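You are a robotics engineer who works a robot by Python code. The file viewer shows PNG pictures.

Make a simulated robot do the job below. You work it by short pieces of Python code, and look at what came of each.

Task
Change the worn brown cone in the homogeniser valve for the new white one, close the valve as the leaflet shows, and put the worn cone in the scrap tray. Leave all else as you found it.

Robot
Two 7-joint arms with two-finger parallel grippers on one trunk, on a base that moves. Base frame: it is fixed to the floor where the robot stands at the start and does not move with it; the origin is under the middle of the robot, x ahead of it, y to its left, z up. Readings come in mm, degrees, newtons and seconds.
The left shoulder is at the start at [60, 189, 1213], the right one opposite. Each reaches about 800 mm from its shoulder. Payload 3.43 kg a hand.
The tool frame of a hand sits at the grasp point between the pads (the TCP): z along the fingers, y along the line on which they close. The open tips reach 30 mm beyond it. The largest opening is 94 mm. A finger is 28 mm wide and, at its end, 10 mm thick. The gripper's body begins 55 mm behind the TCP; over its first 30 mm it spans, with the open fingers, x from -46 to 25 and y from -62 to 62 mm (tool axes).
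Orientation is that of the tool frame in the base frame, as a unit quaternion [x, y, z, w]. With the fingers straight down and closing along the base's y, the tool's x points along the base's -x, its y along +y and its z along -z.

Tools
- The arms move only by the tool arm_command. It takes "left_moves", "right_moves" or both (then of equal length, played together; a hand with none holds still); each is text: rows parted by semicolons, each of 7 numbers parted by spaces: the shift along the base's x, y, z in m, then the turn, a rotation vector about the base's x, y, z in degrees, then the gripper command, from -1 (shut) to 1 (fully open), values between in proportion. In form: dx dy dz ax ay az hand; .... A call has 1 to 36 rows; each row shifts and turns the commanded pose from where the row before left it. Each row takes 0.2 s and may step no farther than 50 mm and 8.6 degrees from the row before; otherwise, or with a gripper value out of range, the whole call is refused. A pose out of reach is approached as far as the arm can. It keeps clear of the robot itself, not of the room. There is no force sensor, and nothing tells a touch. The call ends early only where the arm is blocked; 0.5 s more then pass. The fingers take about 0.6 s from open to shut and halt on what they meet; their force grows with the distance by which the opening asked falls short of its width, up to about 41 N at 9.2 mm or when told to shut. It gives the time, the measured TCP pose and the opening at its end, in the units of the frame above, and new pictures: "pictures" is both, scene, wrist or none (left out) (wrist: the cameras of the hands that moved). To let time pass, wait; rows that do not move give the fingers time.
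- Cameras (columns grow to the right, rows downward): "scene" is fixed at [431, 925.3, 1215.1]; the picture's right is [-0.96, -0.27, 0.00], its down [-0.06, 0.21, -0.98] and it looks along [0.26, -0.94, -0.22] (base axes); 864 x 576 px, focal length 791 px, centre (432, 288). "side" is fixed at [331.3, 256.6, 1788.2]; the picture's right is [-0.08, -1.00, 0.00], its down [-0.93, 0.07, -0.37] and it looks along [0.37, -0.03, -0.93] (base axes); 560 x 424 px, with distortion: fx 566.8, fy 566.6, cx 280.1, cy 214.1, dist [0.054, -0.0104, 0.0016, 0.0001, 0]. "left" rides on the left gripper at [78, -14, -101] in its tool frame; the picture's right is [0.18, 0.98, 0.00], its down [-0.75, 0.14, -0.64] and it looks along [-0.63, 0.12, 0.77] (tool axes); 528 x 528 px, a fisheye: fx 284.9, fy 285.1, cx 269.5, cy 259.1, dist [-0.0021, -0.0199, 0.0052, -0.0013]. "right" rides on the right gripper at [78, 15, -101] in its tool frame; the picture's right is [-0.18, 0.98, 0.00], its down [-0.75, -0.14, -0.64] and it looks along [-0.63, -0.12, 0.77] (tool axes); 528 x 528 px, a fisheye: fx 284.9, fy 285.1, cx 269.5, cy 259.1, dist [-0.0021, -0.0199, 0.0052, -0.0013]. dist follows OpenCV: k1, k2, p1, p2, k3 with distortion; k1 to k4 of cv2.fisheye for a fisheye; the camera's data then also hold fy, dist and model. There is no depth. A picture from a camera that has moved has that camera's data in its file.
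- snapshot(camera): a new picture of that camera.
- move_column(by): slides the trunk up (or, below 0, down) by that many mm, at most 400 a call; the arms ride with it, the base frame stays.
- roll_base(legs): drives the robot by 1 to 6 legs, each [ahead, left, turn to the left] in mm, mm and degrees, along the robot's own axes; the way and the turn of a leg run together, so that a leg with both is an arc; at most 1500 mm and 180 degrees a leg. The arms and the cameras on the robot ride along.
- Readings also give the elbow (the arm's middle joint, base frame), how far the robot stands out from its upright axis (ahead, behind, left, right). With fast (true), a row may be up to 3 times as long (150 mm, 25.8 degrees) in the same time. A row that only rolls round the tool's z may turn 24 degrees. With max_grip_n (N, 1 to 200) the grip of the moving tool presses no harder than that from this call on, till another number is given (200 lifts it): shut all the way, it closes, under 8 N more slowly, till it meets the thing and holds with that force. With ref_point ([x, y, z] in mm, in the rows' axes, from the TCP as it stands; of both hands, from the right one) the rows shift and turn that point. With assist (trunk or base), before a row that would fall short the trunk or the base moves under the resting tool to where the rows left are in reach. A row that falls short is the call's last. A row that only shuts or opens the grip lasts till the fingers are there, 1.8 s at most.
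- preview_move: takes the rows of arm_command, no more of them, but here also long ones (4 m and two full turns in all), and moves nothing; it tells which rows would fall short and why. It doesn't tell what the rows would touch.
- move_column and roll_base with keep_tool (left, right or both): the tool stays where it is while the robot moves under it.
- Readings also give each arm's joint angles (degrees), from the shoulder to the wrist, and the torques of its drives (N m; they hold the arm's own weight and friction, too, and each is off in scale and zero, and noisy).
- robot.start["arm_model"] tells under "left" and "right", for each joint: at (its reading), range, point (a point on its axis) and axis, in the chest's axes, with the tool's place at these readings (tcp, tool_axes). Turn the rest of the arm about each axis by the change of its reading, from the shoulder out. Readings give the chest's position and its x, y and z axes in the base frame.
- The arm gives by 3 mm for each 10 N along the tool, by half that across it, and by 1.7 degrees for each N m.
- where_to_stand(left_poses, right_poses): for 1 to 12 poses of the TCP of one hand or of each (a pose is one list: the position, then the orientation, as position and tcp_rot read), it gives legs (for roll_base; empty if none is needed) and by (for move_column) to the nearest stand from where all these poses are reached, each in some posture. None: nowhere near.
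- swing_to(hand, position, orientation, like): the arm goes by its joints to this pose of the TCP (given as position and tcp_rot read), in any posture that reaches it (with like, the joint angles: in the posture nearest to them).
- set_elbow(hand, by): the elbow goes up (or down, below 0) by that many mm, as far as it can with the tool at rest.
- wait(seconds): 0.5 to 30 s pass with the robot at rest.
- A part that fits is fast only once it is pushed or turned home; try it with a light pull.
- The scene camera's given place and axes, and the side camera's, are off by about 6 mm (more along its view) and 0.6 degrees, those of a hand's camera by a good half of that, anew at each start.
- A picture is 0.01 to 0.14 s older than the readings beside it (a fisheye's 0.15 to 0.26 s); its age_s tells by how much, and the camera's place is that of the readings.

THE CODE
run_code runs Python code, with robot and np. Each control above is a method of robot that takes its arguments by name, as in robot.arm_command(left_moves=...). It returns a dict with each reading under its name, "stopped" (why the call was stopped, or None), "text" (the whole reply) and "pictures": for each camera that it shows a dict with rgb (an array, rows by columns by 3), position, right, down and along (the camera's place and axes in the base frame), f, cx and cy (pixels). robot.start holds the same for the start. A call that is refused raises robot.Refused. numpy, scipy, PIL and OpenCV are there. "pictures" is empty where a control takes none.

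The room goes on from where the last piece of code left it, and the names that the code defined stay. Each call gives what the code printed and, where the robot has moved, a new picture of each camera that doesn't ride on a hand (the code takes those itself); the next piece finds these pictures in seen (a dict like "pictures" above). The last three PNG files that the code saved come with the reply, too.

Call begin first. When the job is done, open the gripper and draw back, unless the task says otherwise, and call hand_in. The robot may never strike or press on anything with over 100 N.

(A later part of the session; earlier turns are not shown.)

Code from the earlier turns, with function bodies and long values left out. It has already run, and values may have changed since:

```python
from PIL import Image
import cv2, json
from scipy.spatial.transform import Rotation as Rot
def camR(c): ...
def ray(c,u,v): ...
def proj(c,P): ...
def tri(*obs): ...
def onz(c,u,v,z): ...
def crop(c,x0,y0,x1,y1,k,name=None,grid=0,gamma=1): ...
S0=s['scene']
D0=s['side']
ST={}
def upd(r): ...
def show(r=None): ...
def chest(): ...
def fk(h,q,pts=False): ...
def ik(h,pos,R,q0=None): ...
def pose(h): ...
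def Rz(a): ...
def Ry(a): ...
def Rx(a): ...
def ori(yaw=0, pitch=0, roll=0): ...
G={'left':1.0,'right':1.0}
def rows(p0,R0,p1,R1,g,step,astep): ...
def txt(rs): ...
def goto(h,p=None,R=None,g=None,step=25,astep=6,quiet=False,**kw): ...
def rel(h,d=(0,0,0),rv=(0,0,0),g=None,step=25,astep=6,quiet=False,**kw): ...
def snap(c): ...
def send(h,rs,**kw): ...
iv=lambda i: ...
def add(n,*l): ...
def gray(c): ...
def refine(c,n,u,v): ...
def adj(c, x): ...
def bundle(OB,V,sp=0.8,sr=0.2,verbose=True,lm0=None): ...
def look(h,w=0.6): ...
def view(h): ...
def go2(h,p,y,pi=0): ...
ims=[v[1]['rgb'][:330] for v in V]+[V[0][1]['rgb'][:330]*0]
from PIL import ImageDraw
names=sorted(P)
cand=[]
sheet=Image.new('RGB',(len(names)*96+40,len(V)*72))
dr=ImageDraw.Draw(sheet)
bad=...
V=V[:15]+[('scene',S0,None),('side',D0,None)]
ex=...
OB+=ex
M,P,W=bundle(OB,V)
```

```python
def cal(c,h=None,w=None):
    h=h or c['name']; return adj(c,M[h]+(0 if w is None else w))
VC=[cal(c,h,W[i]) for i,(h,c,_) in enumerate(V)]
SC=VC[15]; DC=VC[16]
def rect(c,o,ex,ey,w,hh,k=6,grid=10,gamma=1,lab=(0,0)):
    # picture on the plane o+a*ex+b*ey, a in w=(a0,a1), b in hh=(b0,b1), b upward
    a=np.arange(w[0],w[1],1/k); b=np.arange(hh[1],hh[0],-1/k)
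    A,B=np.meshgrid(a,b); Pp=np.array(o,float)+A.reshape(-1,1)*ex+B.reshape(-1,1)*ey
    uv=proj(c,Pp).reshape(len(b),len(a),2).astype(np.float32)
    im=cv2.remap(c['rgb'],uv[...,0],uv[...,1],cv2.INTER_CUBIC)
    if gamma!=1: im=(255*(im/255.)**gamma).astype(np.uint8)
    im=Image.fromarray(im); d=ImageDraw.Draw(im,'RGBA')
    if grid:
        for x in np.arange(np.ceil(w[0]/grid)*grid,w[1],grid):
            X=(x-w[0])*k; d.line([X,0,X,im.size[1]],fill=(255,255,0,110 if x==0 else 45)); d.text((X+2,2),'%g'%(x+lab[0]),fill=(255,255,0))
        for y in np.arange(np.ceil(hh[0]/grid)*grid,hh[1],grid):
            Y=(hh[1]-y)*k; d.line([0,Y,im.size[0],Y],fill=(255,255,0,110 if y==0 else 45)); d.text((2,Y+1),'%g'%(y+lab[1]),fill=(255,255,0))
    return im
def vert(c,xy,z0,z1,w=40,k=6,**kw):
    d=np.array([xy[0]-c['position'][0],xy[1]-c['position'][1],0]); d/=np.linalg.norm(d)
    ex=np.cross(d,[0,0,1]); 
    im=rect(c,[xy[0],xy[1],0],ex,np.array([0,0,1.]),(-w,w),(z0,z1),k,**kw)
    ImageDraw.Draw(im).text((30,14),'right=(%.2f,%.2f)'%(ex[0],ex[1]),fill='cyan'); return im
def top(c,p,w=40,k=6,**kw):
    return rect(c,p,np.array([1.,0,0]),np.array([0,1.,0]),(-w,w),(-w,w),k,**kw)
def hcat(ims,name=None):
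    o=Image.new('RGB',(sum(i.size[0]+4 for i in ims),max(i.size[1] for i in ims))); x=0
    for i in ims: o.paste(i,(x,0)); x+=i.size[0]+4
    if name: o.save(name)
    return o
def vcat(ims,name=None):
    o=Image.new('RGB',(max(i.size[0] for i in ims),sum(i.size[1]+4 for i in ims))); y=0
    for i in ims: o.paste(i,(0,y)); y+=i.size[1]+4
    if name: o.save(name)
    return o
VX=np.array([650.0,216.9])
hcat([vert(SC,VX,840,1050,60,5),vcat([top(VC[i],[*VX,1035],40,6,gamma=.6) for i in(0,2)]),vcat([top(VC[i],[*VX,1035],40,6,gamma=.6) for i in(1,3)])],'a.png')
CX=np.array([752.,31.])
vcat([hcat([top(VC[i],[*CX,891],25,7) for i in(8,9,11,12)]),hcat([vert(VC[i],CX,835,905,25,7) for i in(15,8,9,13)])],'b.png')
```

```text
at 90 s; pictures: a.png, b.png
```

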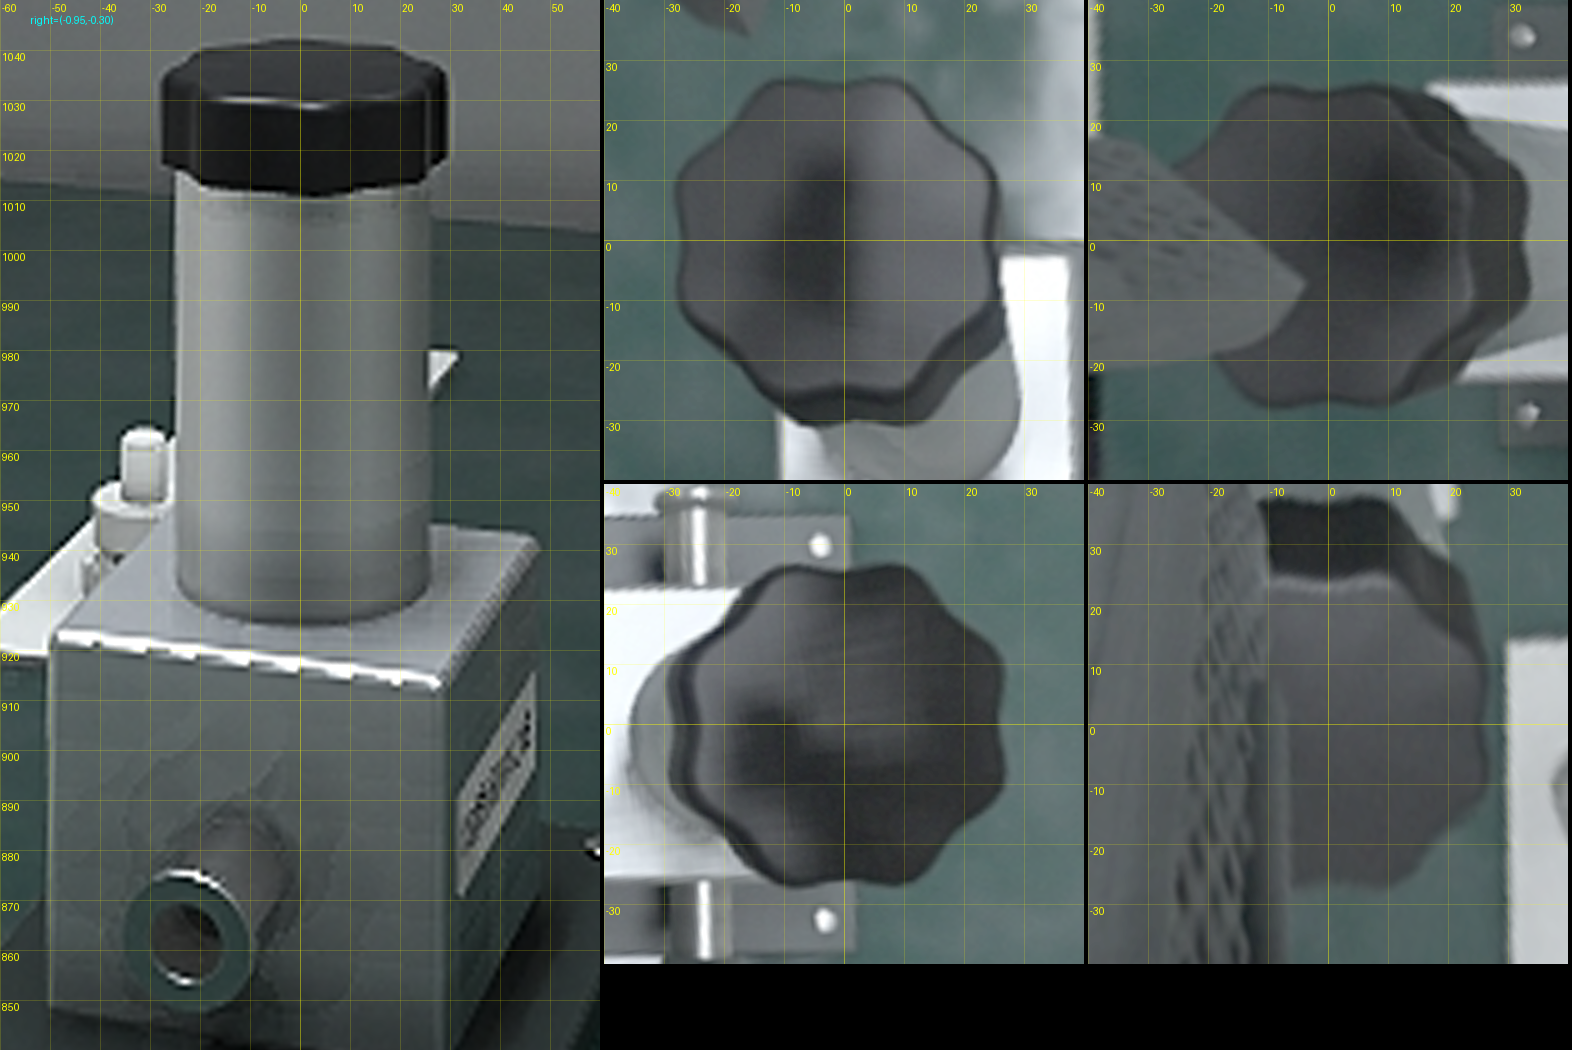

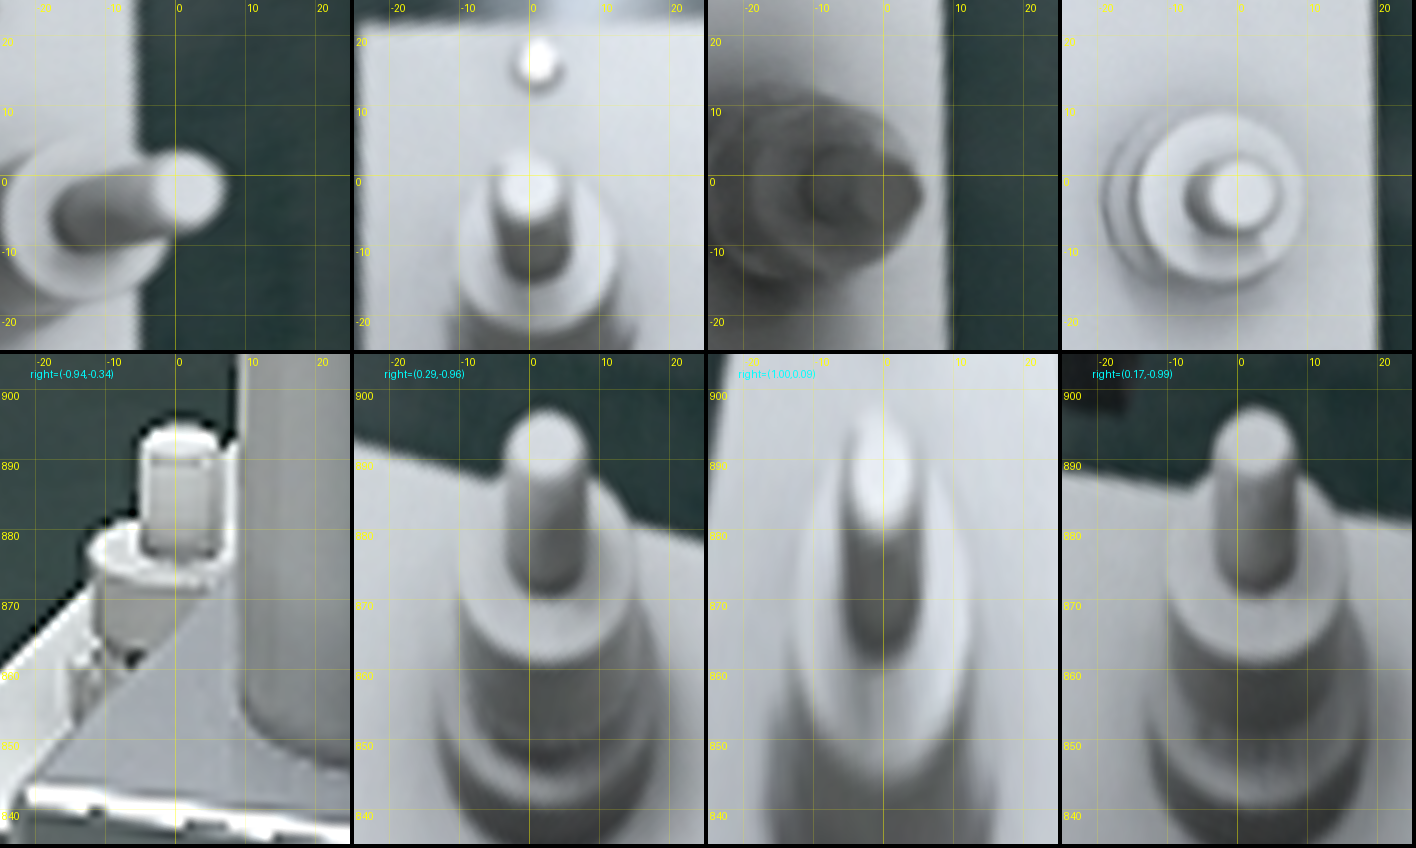

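```python
VX=np.array([649.5,216.8]); CX=np.array([752.3,28.7])
MO={'left':np.array([78,-14,-101.]),'right':np.array([78,15,-101.])}
def watch_pose(h,tgt,yaw,pitch,dist,off=12):
    # camera at dist from tgt, tgt seen off degrees from the tool's z toward the fingers
    R=ori(yaw,pitch); d=R@np.array([-np.sin(np.radians(off)),0,np.cos(np.radians(off))])
    cp=np.array(tgt)-d*dist; return cp-R@MO[h],R,cp
for yaw in(-20,-35,-50,-70,-100,-120,-135):
  for pi in(25,45):
    p,R,cp=watch_pose('left',[*VX,960],yaw,pi,230,10)
    print(yaw,pi,p.round(0),cp.round(0),ik('left',p,R,[0,40,20,90,0,20,yaw]))
for y in(-90,0,90,180):
    print(y,ik('right',np.array([*VX,1030]),ori(y),[-37,50,5,80,0,40,37-y]),ik('right',np.array([*VX,1150]),ori(y),[-37,50,5,80,0,40,37-y]))
```

```text
-20 25 [ 637.  236. 1090.] [ 526.  262. 1148.] (array([-11.,  21.,  23., 123., -18., -13.,   8.]), 0.0)
-20 45 [ 596.  251. 1076.] [ 472.  281. 1092.] (array([ -5.,  13.,  49., 126., -13., -54.,  -3.]), 0.0)
-35 25 [ 642.  239. 1090.] [ 541.  292. 1148.] (array([ -6., -14.,  80.,  81.,  48.,  16., -74.]), 0.0)
-35 45 [ 607.  264. 1076.] [ 495.  325. 1092.] (array([  8.,  23.,  36., 128., -38., -51.,  -7.]), 0.0)
-50 25 [ 648.  240. 1090.] [ 565.  318. 1148.] (array([ -2.,  -4.,  70.,  83.,  55.,  23., -98.]), 0.0)
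-50 45 [ 620.  273. 1076.] [ 528.  361. 1092.] (array([  15.,  -17.,   94.,   79.,   88.,   40., -144.]), 0.0)
-70 25 [ 656.  239. 1090.] [ 604.  341. 1148.] (array([   0.,   13.,   48.,   90.,   53.,   30., -117.]), 0.0)
-70 45 [ 642.  280. 1076.] [ 585.  394. 1092.] (array([  17.,   15.,   59.,   86.,   73.,   48., -152.]), 0.0)
-100 25 [ 667.  233. 1090.] [ 672.  347. 1148.] (array([  -0.,   32.,   24.,   92.,   38.,   42., -131.]), 0.0)
-100 45 [ 674.  275. 1076.] [ 682.  402. 1092.] (array([  13.,   61.,  -12.,  108.,   51.,   55., -154.]), 15.9)
-120 25 [ 671.  226. 1090.] [ 715.  331. 1148.] (array([  -2.,   40.,   17.,   87.,   29.,   51., -139.]), 0.0)
-120 45 [ 693.  263. 1076.] [ 744.  380. 1092.] (array([   7.,   62.,  -12.,  103.,   41.,   55., -157.]), 58.7)
-135 25 [ 673.  220. 1090.] [ 743.  310. 1148.] (array([  -5.,   57.,  -12.,   99.,   23.,   55., -147.]), 2.1)
-135 45 [ 703.  251. 1076.] [ 783.  350. 1092.] (array([   2.,   63.,  -12.,  101.,   34.,   55., -161.]), 86.4)
-90 (array([-37.,  53.,   9.,  84.,  -0.,  35., 127.]), 0.0) (array([-37.,  40.,   4.,  87.,  -0.,  49., 127.]), 0.0)
0 (array([-37.,  53.,   9.,  84.,  -0.,  35.,  37.]), 0.0) (array([-37.,  40.,   4.,  87.,  -0.,  49.,  37.]), 0.0)
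90 (array([-37.,  53.,   9.,  84.,  -0.,  35., -53.]), 0.0) (array([-37.,  40.,   4.,  87.,  -0.,  49., -53.]), 0.0)
180 (array([ -37.,   53.,    9.,   84.,   -0.,   35., -143.]), 0.0) (array([ -37.,   40.,    4.,   87.,   -0.,   49., -143.]), 0.0)
at 90 s; pictures: none, as the robot has not moved
```

```python
goto('left',[720,500,1100],ori(0),step=35)
goto('right',[690,0,1120],ori(0),step=35,quiet=True)
goto('right',[*VX,1115],ori(-89.3),step=30,astep=8)
goto('right',[*VX,1075],ori(-89.3),step=15)
c=look('right'); sc=snap('scene'); show()
hcat([top(cal(c),[*VX,1035],60,5,gamma=.6),vert(cal(sc,'scene'),VX,980,1100,80,5)],'a.png')
```

```text
left at [ 718.2  500.4 1097.9] err [-1.8  0.4 -2.1] rot err [-0.11  0.11 -0.11] gap 93.9 j [22.4, 49.0, 1.2, 86.0, 0.2, 43.8, -22.8]
right at [ 649.   215.6 1115.8] err [-0.5 -1.2  0.8] rot err [-0.08  0.08 -0.21] gap 94.3 j [-36.4, 34.7, 22.3, 77.1, -0.2, 45.8, 126.2]
right at [ 650.2  217.3 1071.7] err [ 0.7  0.5 -3.3] rot err [-0.08  0.08 -0.21] gap 94.3 j [-36.4, 39.3, 24.2, 75.4, -0.2, 41.1, 126.2]
left [717.2, 501.5, 1099.3] [0.001, 1.0, -0.001, -0.001] gap 93.9 j [22.3, 48.8, 1.2, 86.1, 0.2, 43.8, -22.6] tq [0.19, -11.06, -9.73, -4.4, -0.09, 0.0, 0.03]
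right [650.0, 217.2, 1072.1] [0.704, 0.71, 0.0, 0.0] gap 94.3 j [-36.4, 39.1, 24.2, 75.5, -0.2, 41.0, 126.2] tq [-0.95, -15.13, -9.18, -3.42, -0.14, 0.16, 0.12]
at 98 s; pictures: scene, side, a.png
```

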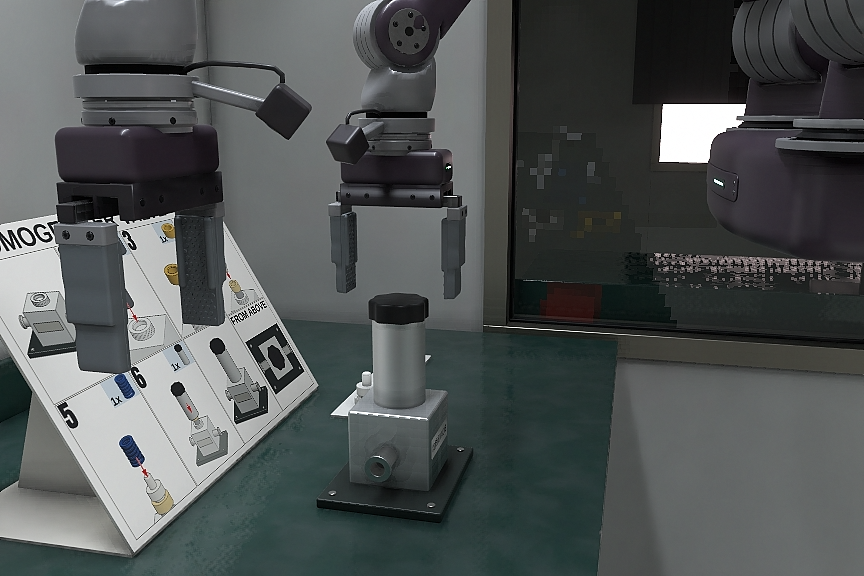

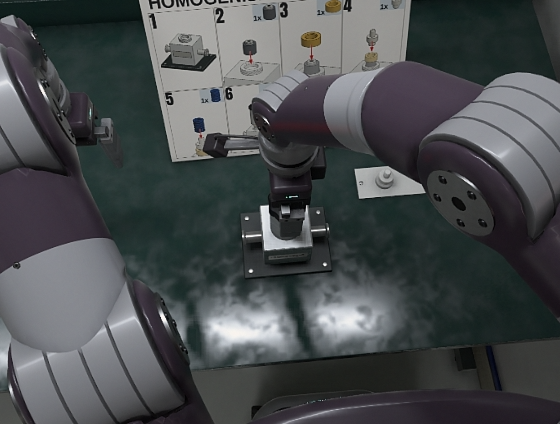

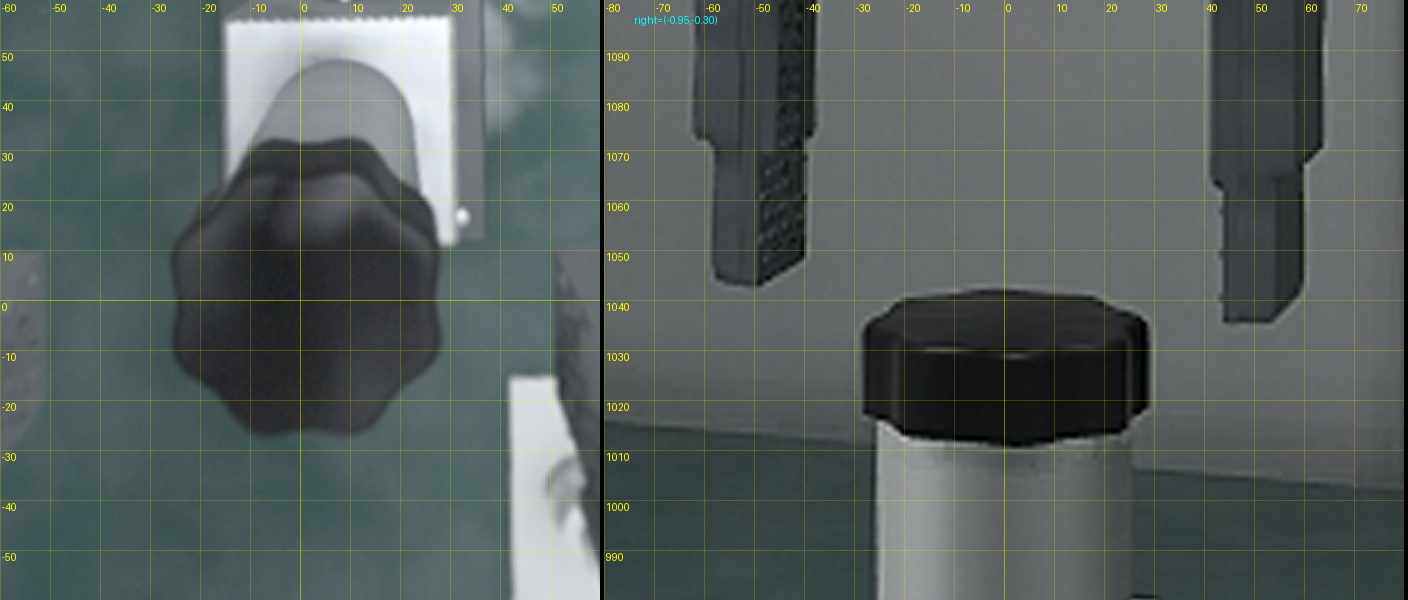

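```python
def yaw_of(h):
    R=pose(h)[1]; return np.degrees(np.arctan2(-R[1,0],-R[0,0]))
def st(h,tag=''):
    p,R=pose(h); print(tag,p,'yaw %.1f'%yaw_of(h),'tilt',np.degrees(R[:2,2]).round(2),'gap',ST[h+'_finger_gap'],'tq',ST[h+'_joint torques'])
goto('right',[650,216.8,1030],ori(-89.3),step=12); st('right','open')
rel('right',g=-1,quiet=True,max_grip_n=200); st('right','shut')
cS0=look('right'); sS0=snap('scene')
for i in range(3):
    rel('right',(0,0,0),(0,0,5),astep=2.5,quiet=True); st('right','turn')
c=look('right'); sc=snap('scene')
hcat([vert(cal(sS0,'scene'),VX,910,1060,50,6),vert(cal(sc,'scene'),VX,910,1060,50,6)],'a.png')
hcat([crop(cS0,130,60,430,330,2.5,gamma=.6),crop(c,130,60,430,330,2.5,gamma=.6)],'b.png')
```

```text
right at [ 651.4  217.3 1030.3] err [1.4 0.5 0.3] rot err [0.   0.   0.19] gap 94.3 j [-36.3, 44.4, 25.6, 73.0, 0.0, 36.8, 125.5]
open [ 651.4  217.3 1030.3] yaw -89.1 tilt [0. 0.] gap 94.3 tq [-0.87, -15.84, -8.99, -2.97, -0.08, 0.06, 0.12]
shut [ 650.3  218.4 1031.5] yaw -89.1 tilt [-0.16 -0.  ] gap 57.0 tq [-0.42, -15.77, -9.93, -3.58, -0.38, 0.15, 0.17]
turn [ 650.3  218.4 1031.5] yaw -84.6 tilt [-0.16 -0.01] gap 57.0 tq [-0.19, -15.85, -10.33, -4.28, -0.87, -0.36, -0.21]
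turn [ 650.3  218.4 1031.5] yaw -79.6 tilt [-0.16 -0.01] gap 57.0 tq [-0.04, -16.23, -10.43, -4.31, -0.58, -0.45, -0.14]
turn [ 650.2  218.4 1031.5] yaw -74.6 tilt [-0.16 -0.02] gap 57.0 tq [-0.21, -16.26, -9.78, -3.71, -0.41, -0.06, -0.07]
at 103 s; pictures: scene, side, a.png, b.png
```

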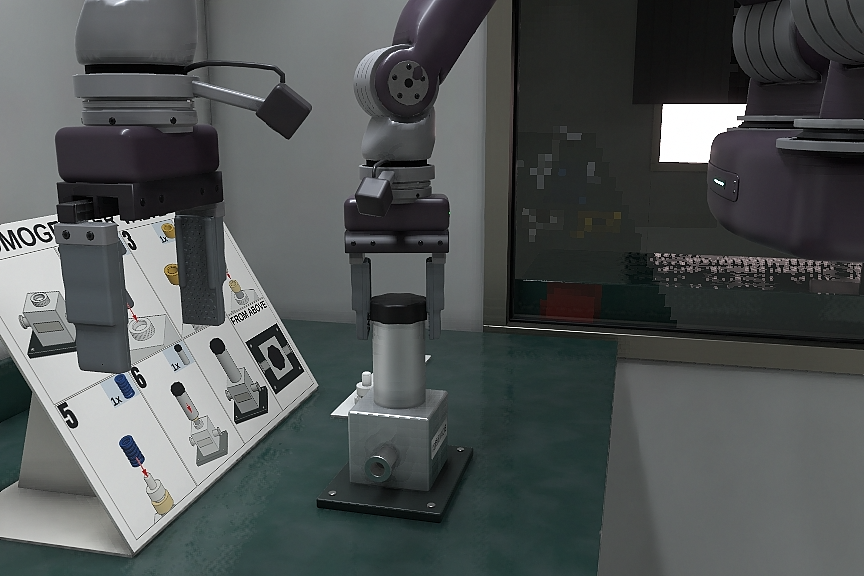

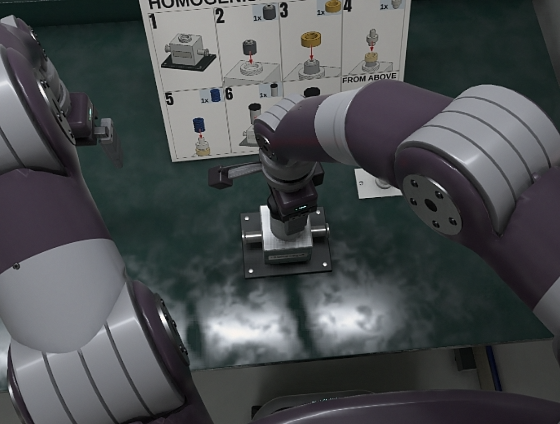

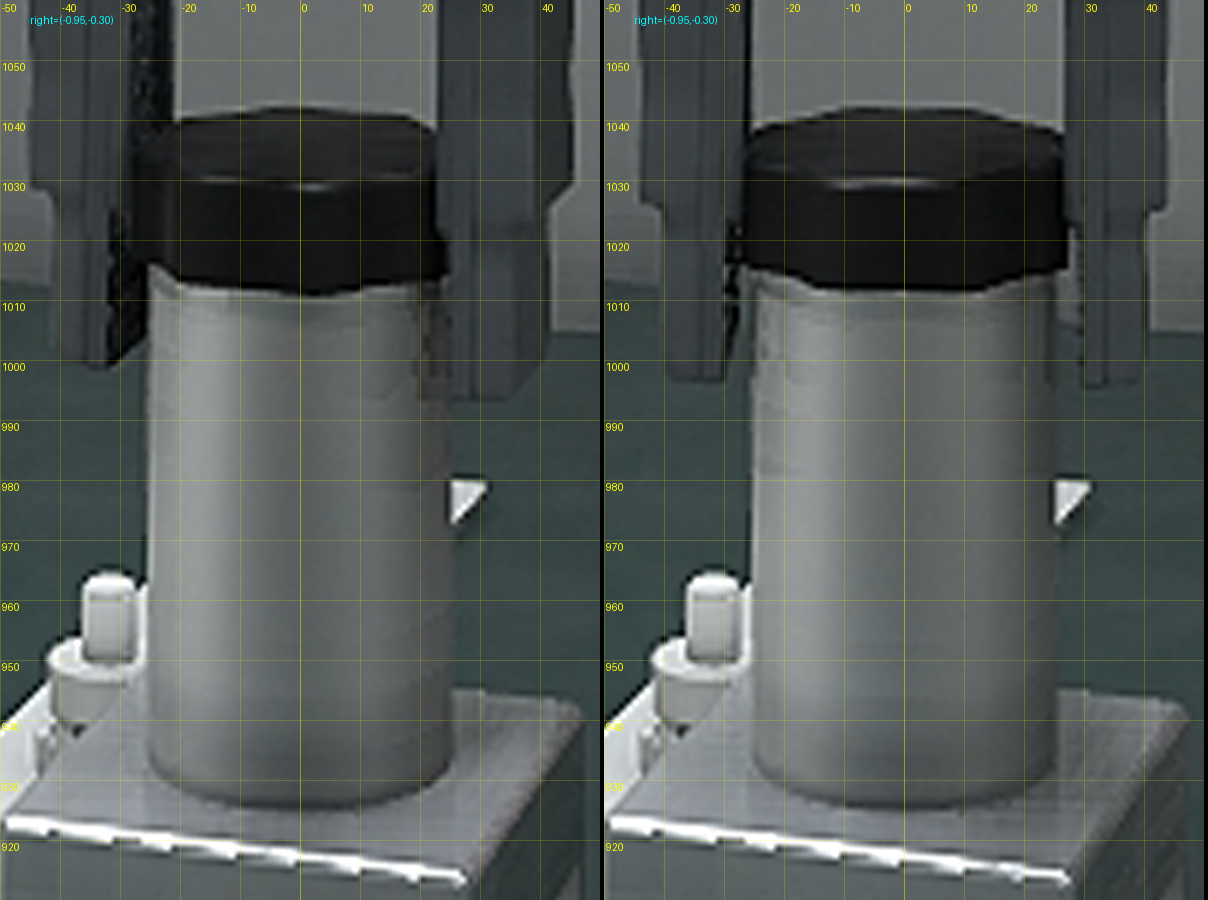

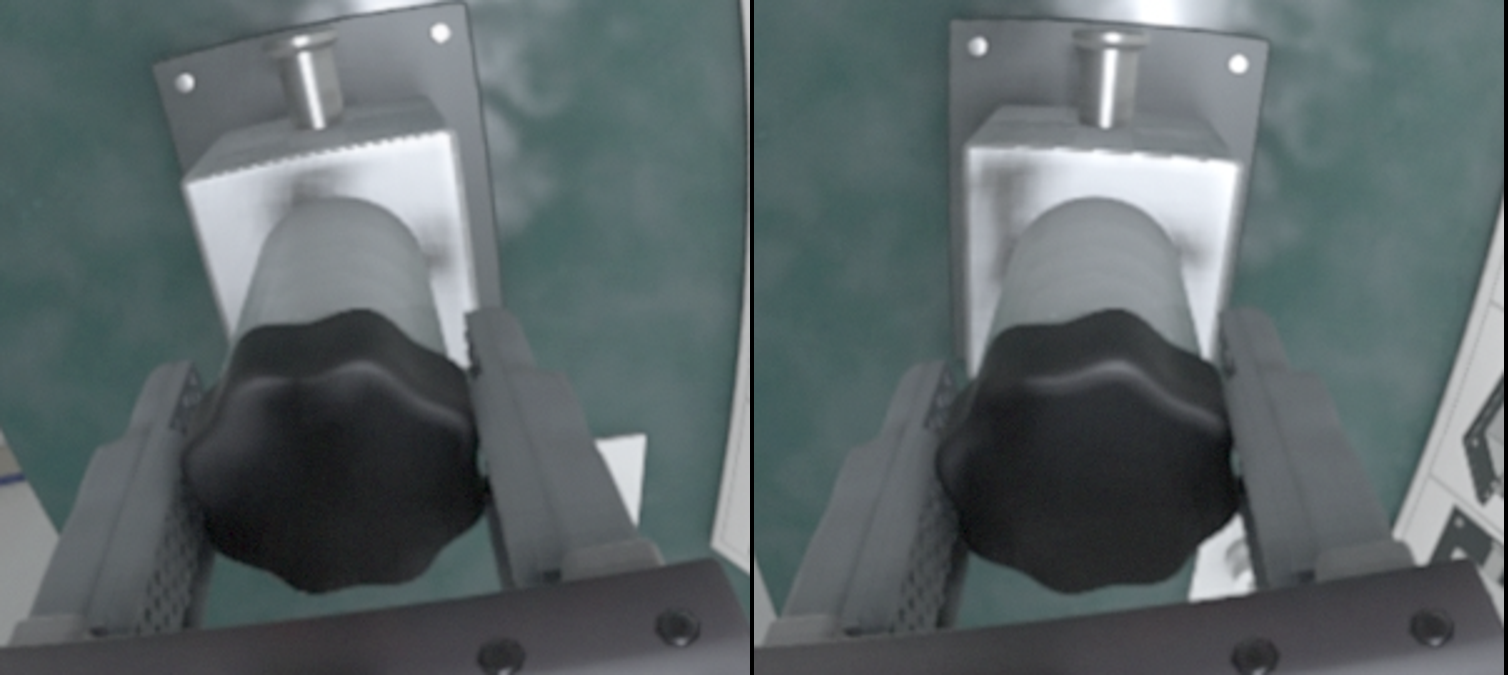

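```python
ims=[]
for i in range(3):
    rel('right',(0,0,0.5),(0,0,30),astep=7.5,quiet=True); st('right','turn')
    upd(robot.wait(seconds=.5)); sc=snap('scene'); ims.append(vert(cal(sc,'scene'),VX,910,1060,42,6))
hcat(ims,'a.png')
c=look('right'); crop(c,130,60,430,330,2.5,'b.png',gamma=.6)
```

```text
turn [ 650.1  218.3 1031.7] yaw -44.3 tilt [-0.04 -0.11] gap 57.0 tq [-0.07, -17.63, -10.78, -4.05, -0.41, -0.23, 0.1]
turn [ 650.   218.2 1031.8] yaw -13.9 tilt [-0.23  0.03] gap 57.0 tq [-0.93, -17.56, -11.95, -5.39, -0.28, -0.66, 0.05]
turn [ 650.   218.  1031.9] yaw 16.1 tilt [-0.44 -0.18] gap 57.0 tq [-0.98, -17.89, -11.98, -5.58, -0.06, -0.84, 0.09]
at 109 s; pictures: scene, side, a.png, b.png
```

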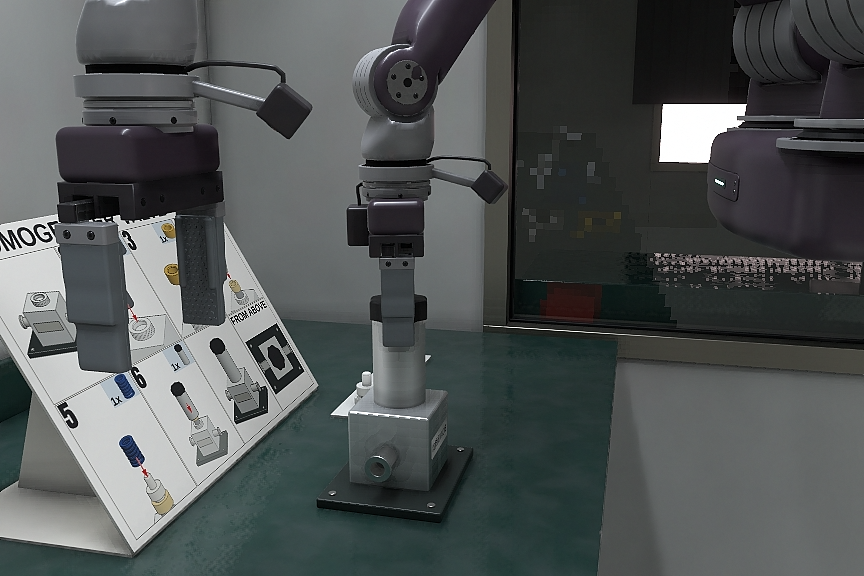

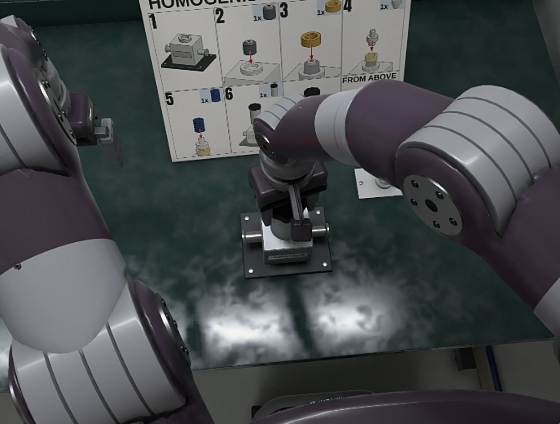

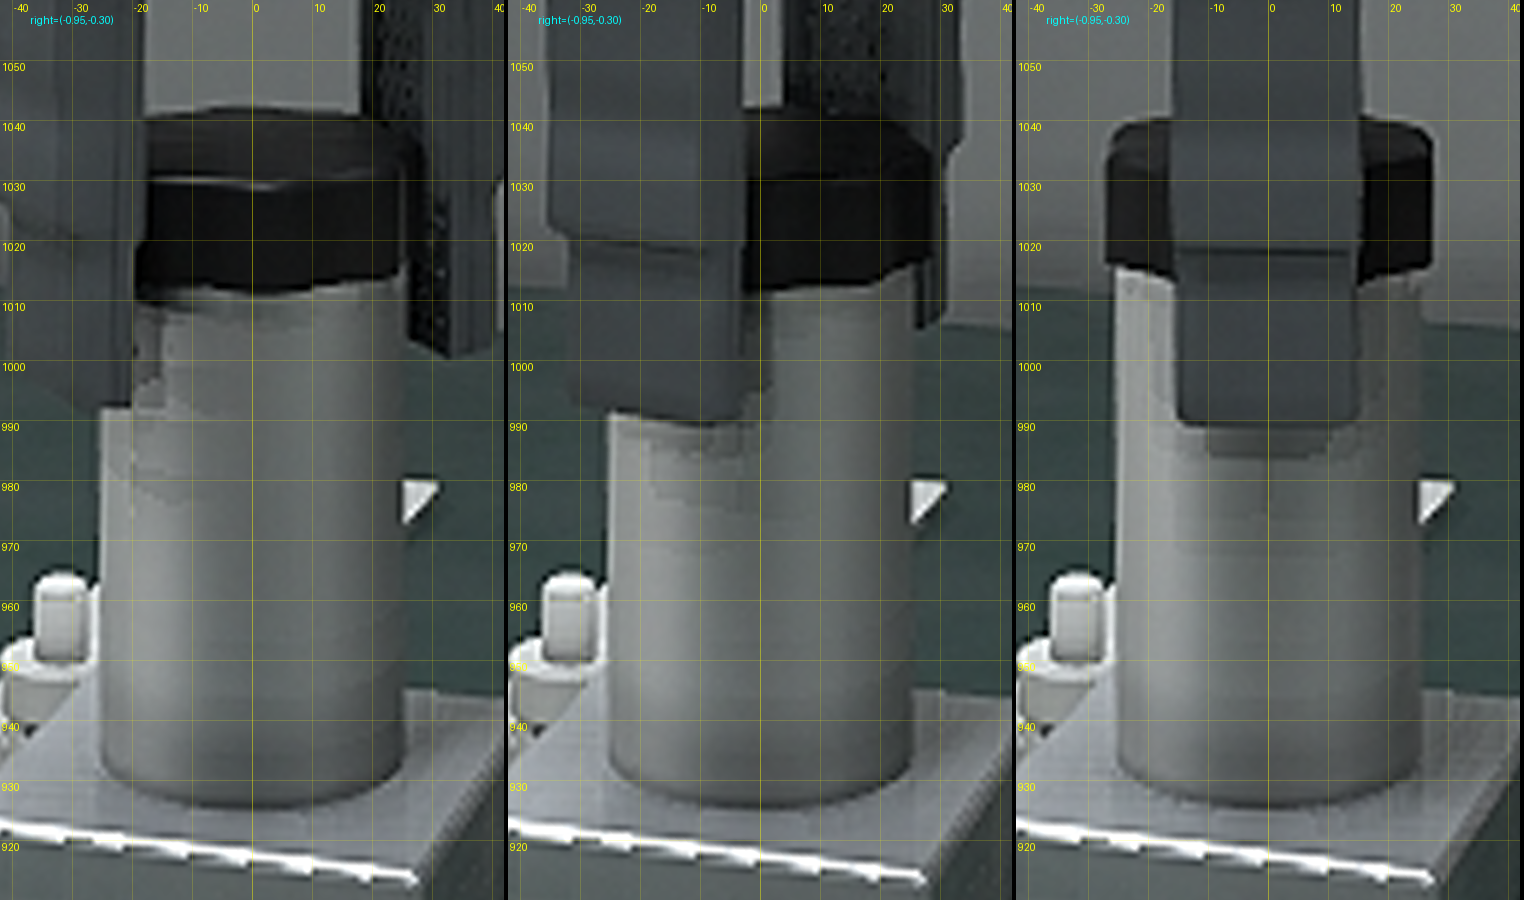

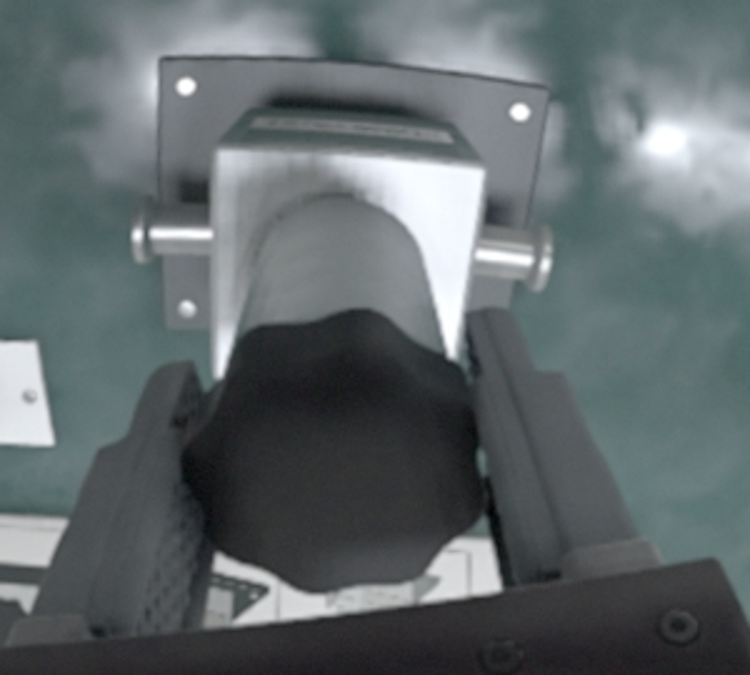

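```python
ims=[]
for i in range(3):
    rel('right',(0,0,1.5),step=0.75,quiet=True); st('right','pull')
    upd(robot.wait(seconds=.5)); sc=snap('scene'); ims.append(vert(cal(sc,'scene'),VX,910,1060,42,6))
hcat(ims,'a.png')
```

```text
pull [ 650.1  218.  1031.9] yaw 16.1 tilt [-0.55 -0.19] gap 57.0 tq [0.08, -20.69, -13.06, -5.4, -0.39, -0.62, 0.15]
pull [ 650.1  218.  1031.9] yaw 16.3 tilt [-0.44 -0.18] gap 57.0 tq [0.52, -21.79, -13.44, -5.56, -0.5, -0.32, 0.11]
pull [ 650.1  218.  1031.9] yaw 16.3 tilt [-0.55 -0.19] gap 57.0 tq [0.65, -23.73, -14.71, -6.13, -0.73, -0.03, 0.22]
at 112 s; pictures: scene, side, a.png
```

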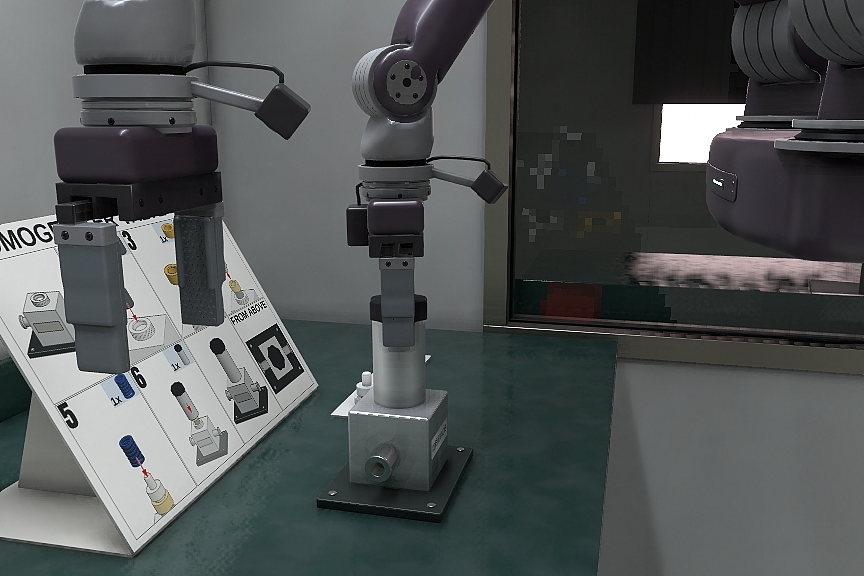

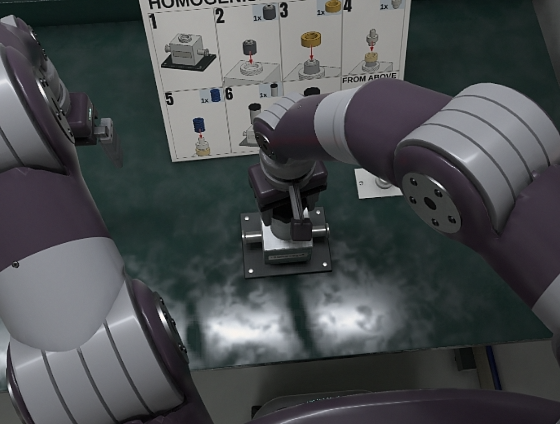

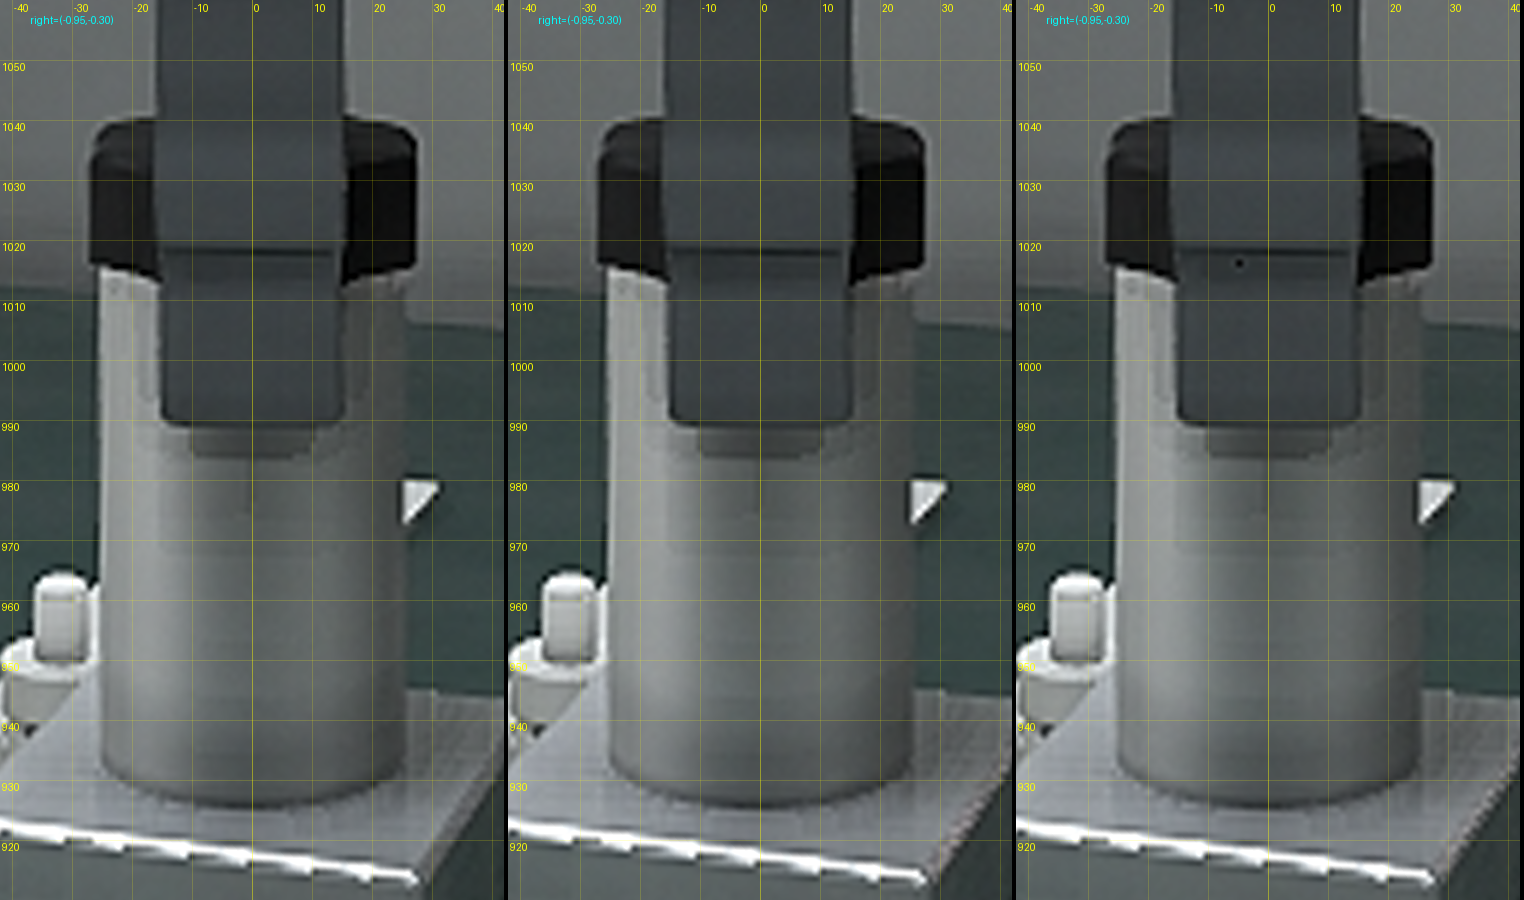

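```python
rel('right',(0,0,-4.5),step=1.5,quiet=True); st('right','ease')
ims=[]
for i in range(6):
    rel('right',(0,0,0.15),(0,0,27.5),astep=7.5,quiet=True); st('right','turn')
    if i%2: upd(robot.wait(seconds=.5)); sc=snap('scene'); ims.append(vert(cal(sc,'scene'),VX,910,1060,42,6))
hcat(ims,'a.png'); show()
c=look('right'); crop(c,130,60,430,330,2.5,'b.png',gamma=.6)
```

```text
ease [ 650.1  218.  1031.9] yaw 16.3 tilt [-0.55 -0.19] gap 57.0 tq [-0.73, -18.59, -12.19, -5.26, -0.18, -0.45, 0.08]
turn [ 650.1  217.9 1032. ] yaw 43.7 tilt [-0.19 -0.45] gap 57.0 tq [-0.53, -19.57, -12.55, -5.17, -0.03, -0.94, 0.09]
turn [ 650.5  216.3 1030.6] yaw 71.2 tilt [ 0.01 -0.41] gap 57.0 tq [-0.53, -19.69, -12.55, -5.63, -0.13, -0.89, 0.07]
turn [ 650.6  216.3 1030.7] yaw 98.8 tilt [ 0.17 -0.15] gap 57.0 tq [-1.95, -17.71, -11.21, -4.48, -0.04, -0.32, 0.11]
turn [ 650.8  216.3 1030.8] yaw 126.1 tilt [ 0.31 -0.16] gap 57.0 tq [-1.44, -17.57, -11.29, -4.75, -0.01, -0.28, 0.11]
turn [ 650.9  216.4 1030.9] yaw 153.9 tilt [0.25 0.06] gap 57.0 tq [-1.52, -17.9, -10.82, -4.5, -0.31, -0.58, 0.16]
turn [ 650.9  216.5 1031. ] yaw -178.9 tilt [0.23 0.12] gap 57.0 tq [-0.08, -16.56, -10.16, -3.91, -0.36, -0.32, 0.09]
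left [717.5, 501.2, 1098.4] [0.001, 1.0, -0.001, -0.001] gap 93.9 j [22.3, 48.9, 1.2, 86.1, 0.2, 43.9, -22.6] tq [-0.03, -11.22, -9.81, -4.35, -0.1, 0.0, 0.02]
right [650.9, 216.5, 1031.0] [1.0, 0.01, 0.002, -0.001] gap 57.0 j [-36.3, 43.8, 26.2, 73.0, 0.0, 36.6, -144.7] tq [-0.02, -16.05, -10.3, -3.96, -0.35, -0.22, 0.15]
at 122 s; pictures: scene, side, a.png, b.png
```

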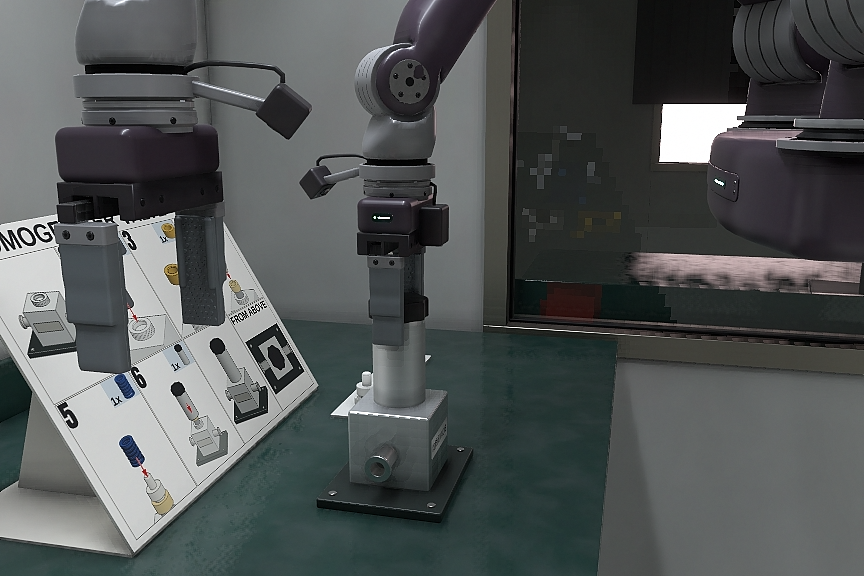

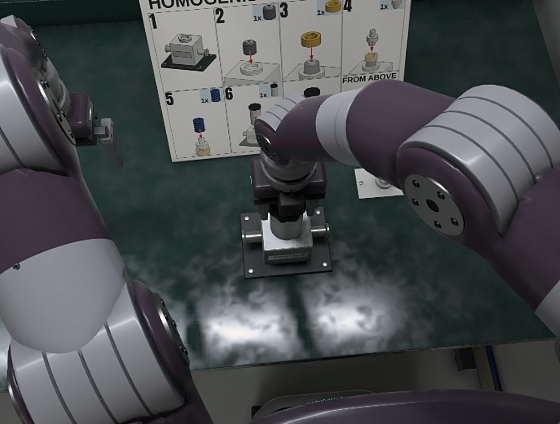

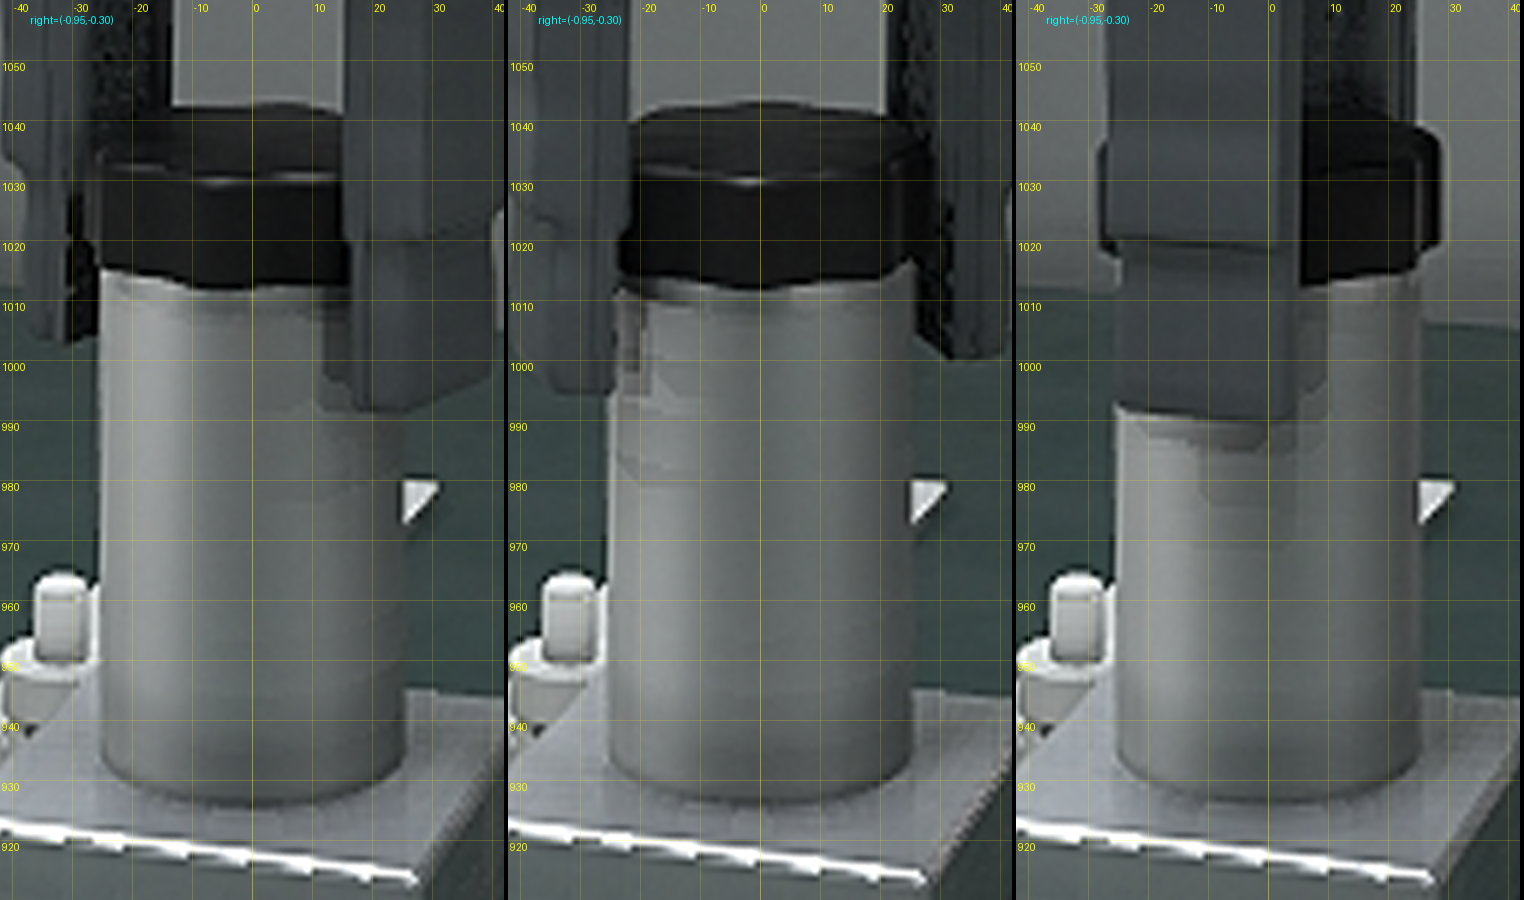

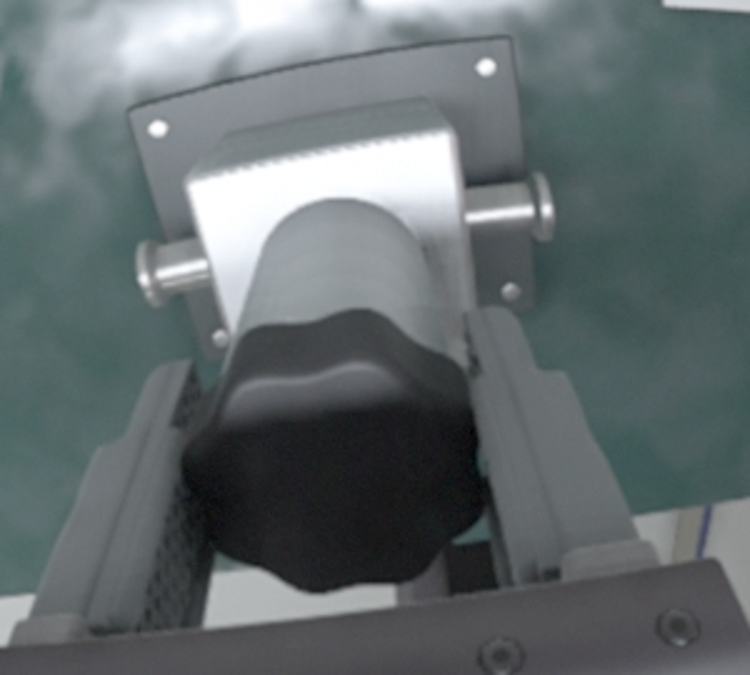

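```python
CUM={h:[pose(h)[0].copy(),pose(h)[1].copy()] for h in G}; LOG={h:[] for h in G}
def send(h,rs,**kw):
    for i in range(0,len(rs),36):
        r=upd(robot.arm_command(**{h+'_moves':txt(rs[i:i+36])},**kw))
        for q in rs[i:i+36]:
            CUM[h][0]=CUM[h][0]+np.array(q[:3])*1000; CUM[h][1]=Rot.from_rotvec(q[3:6],degrees=True).as_matrix()@CUM[h][1]
        p,R=pose(h); LOG[h].append(np.r_[p-CUM[h][0],Rot.from_matrix(R@CUM[h][1].T).as_rotvec(degrees=True)])
        extra=[l for l in r['text'].split('\n') if l.split(':')[0] not in ST and not l.startswith('at ')]
        if r['stopped'] or extra: print('NOTE',r['stopped'],extra); break
    return r
TURN=270.2
def st(h,tag=''):
    p,R=pose(h); print(tag,p,'yaw %.1f'%yaw_of(h),'tilt',np.degrees(R[:2,2]).round(2),'gap',ST[h+'_finger_gap'],'dev',LOG[h][-1].round(1),'tq',ST[h+'_joint torques'])
rel('right',g=0.6,quiet=True); st('right','open')
for i in range(2): rel('right',(0,0,0),(0,0,-135),astep=15,quiet=True); st('right','back')
rel('right',g=-1,quiet=True); st('right','shut')
rel('right',(0,0,1),quiet=True)
for i in range(6):
    rel('right',(0,0,0.19),(0,0,45),astep=7.5,quiet=True); st('right','turn'); TURN+=45
    if i%2: upd(robot.wait(seconds=.5)); sc=snap('scene'); ims[i//2]=(vert(cal(sc,'scene'),VX,910,1060,42,6))
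hcat(ims,'a.png')
```

```text
open [ 652.2  216.6 1031.9] yaw -178.9 tilt [0.11 0.12] gap 75.1 dev [ 1.3  0.1  0.9 -0.   0.1  0. ] tq [-1.27, -15.93, -9.21, -2.92, -0.15, 0.14, 0.2]
back [ 651.9  216.3 1031.5] yaw 45.8 tilt [-0.3   0.12] gap 75.1 dev [ 1.  -0.2  0.5  0.4  0.2 -0.4] tq [-0.76, -15.22, -9.14, -2.96, -0.06, 0.1, 0.13]
back [ 650.8  217.2 1031.8] yaw -89.0 tilt [ 0.08 -0.08] gap 75.1 dev [-0.1  0.7  0.8 -0.3 -0.2 -0.2] tq [-1.34, -15.02, -9.24, -3.22, -0.09, 0.18, 0.08]
shut [ 650.2  216.3 1031.6] yaw -88.9 tilt [-0.08 -0.08] gap 57.1 dev [-0.7 -0.2  0.6 -0.3 -0.  -0.1] tq [-0.28, -15.83, -9.72, -3.55, -0.21, 0.11, 0.08]
turn [ 649.7  216.1 1031.8] yaw -43.9 tilt [-0.04 -0.11] gap 57.1 dev [-1.2 -0.4 -0.4 -0.2 -0.2 -0.1] tq [-0.79, -18.07, -11.6, -5.14, -0.3, -0.81, 0.13]
turn [ 650.5  216.4 1033.5] yaw 1.4 tilt [-0.34 -0.12] gap 57.1 dev [-0.4 -0.1  1.1 -0.   0.1  0.2] tq [-1.63, -16.15, -10.39, -4.45, -0.03, -0.36, 0.07]
turn [ 650.8  215.9 1033.7] yaw 45.9 tilt [-0.12 -0.3 ] gap 57.1 dev [-0.1 -0.6  1.1 -0.1  0.  -0.2] tq [-0.8, -17.07, -11.18, -5.13, -0.04, -0.88, 0.08]
turn [ 649.5  216.9 1033.6] yaw 91.1 tilt [ 0.17 -0.32] gap 57.1 dev [-1.4  0.4  0.8 -0.1 -0.  -0. ] tq [-0.7, -16.97, -10.92, -5.05, -0.01, -0.88, 0.09]
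turn [ 650.   217.1 1033.8] yaw 136.3 tilt [ 0.38 -0.28] gap 57.1 dev [-0.9  0.6  0.8 -0.2 -0.1  0.2] tq [-1.54, -16.05, -10.56, -4.35, 0.12, -0.09, 0.13]
turn [ 650.4  217.7 1034. ] yaw -178.9 tilt [0.23 0.12] gap 57.1 dev [-0.5  1.2  0.9 -0.   0.  -0. ] tq [-0.63, -16.45, -9.92, -3.54, -0.31, -0.28, 0.24]
at 140 s; pictures: scene, side, a.png
```

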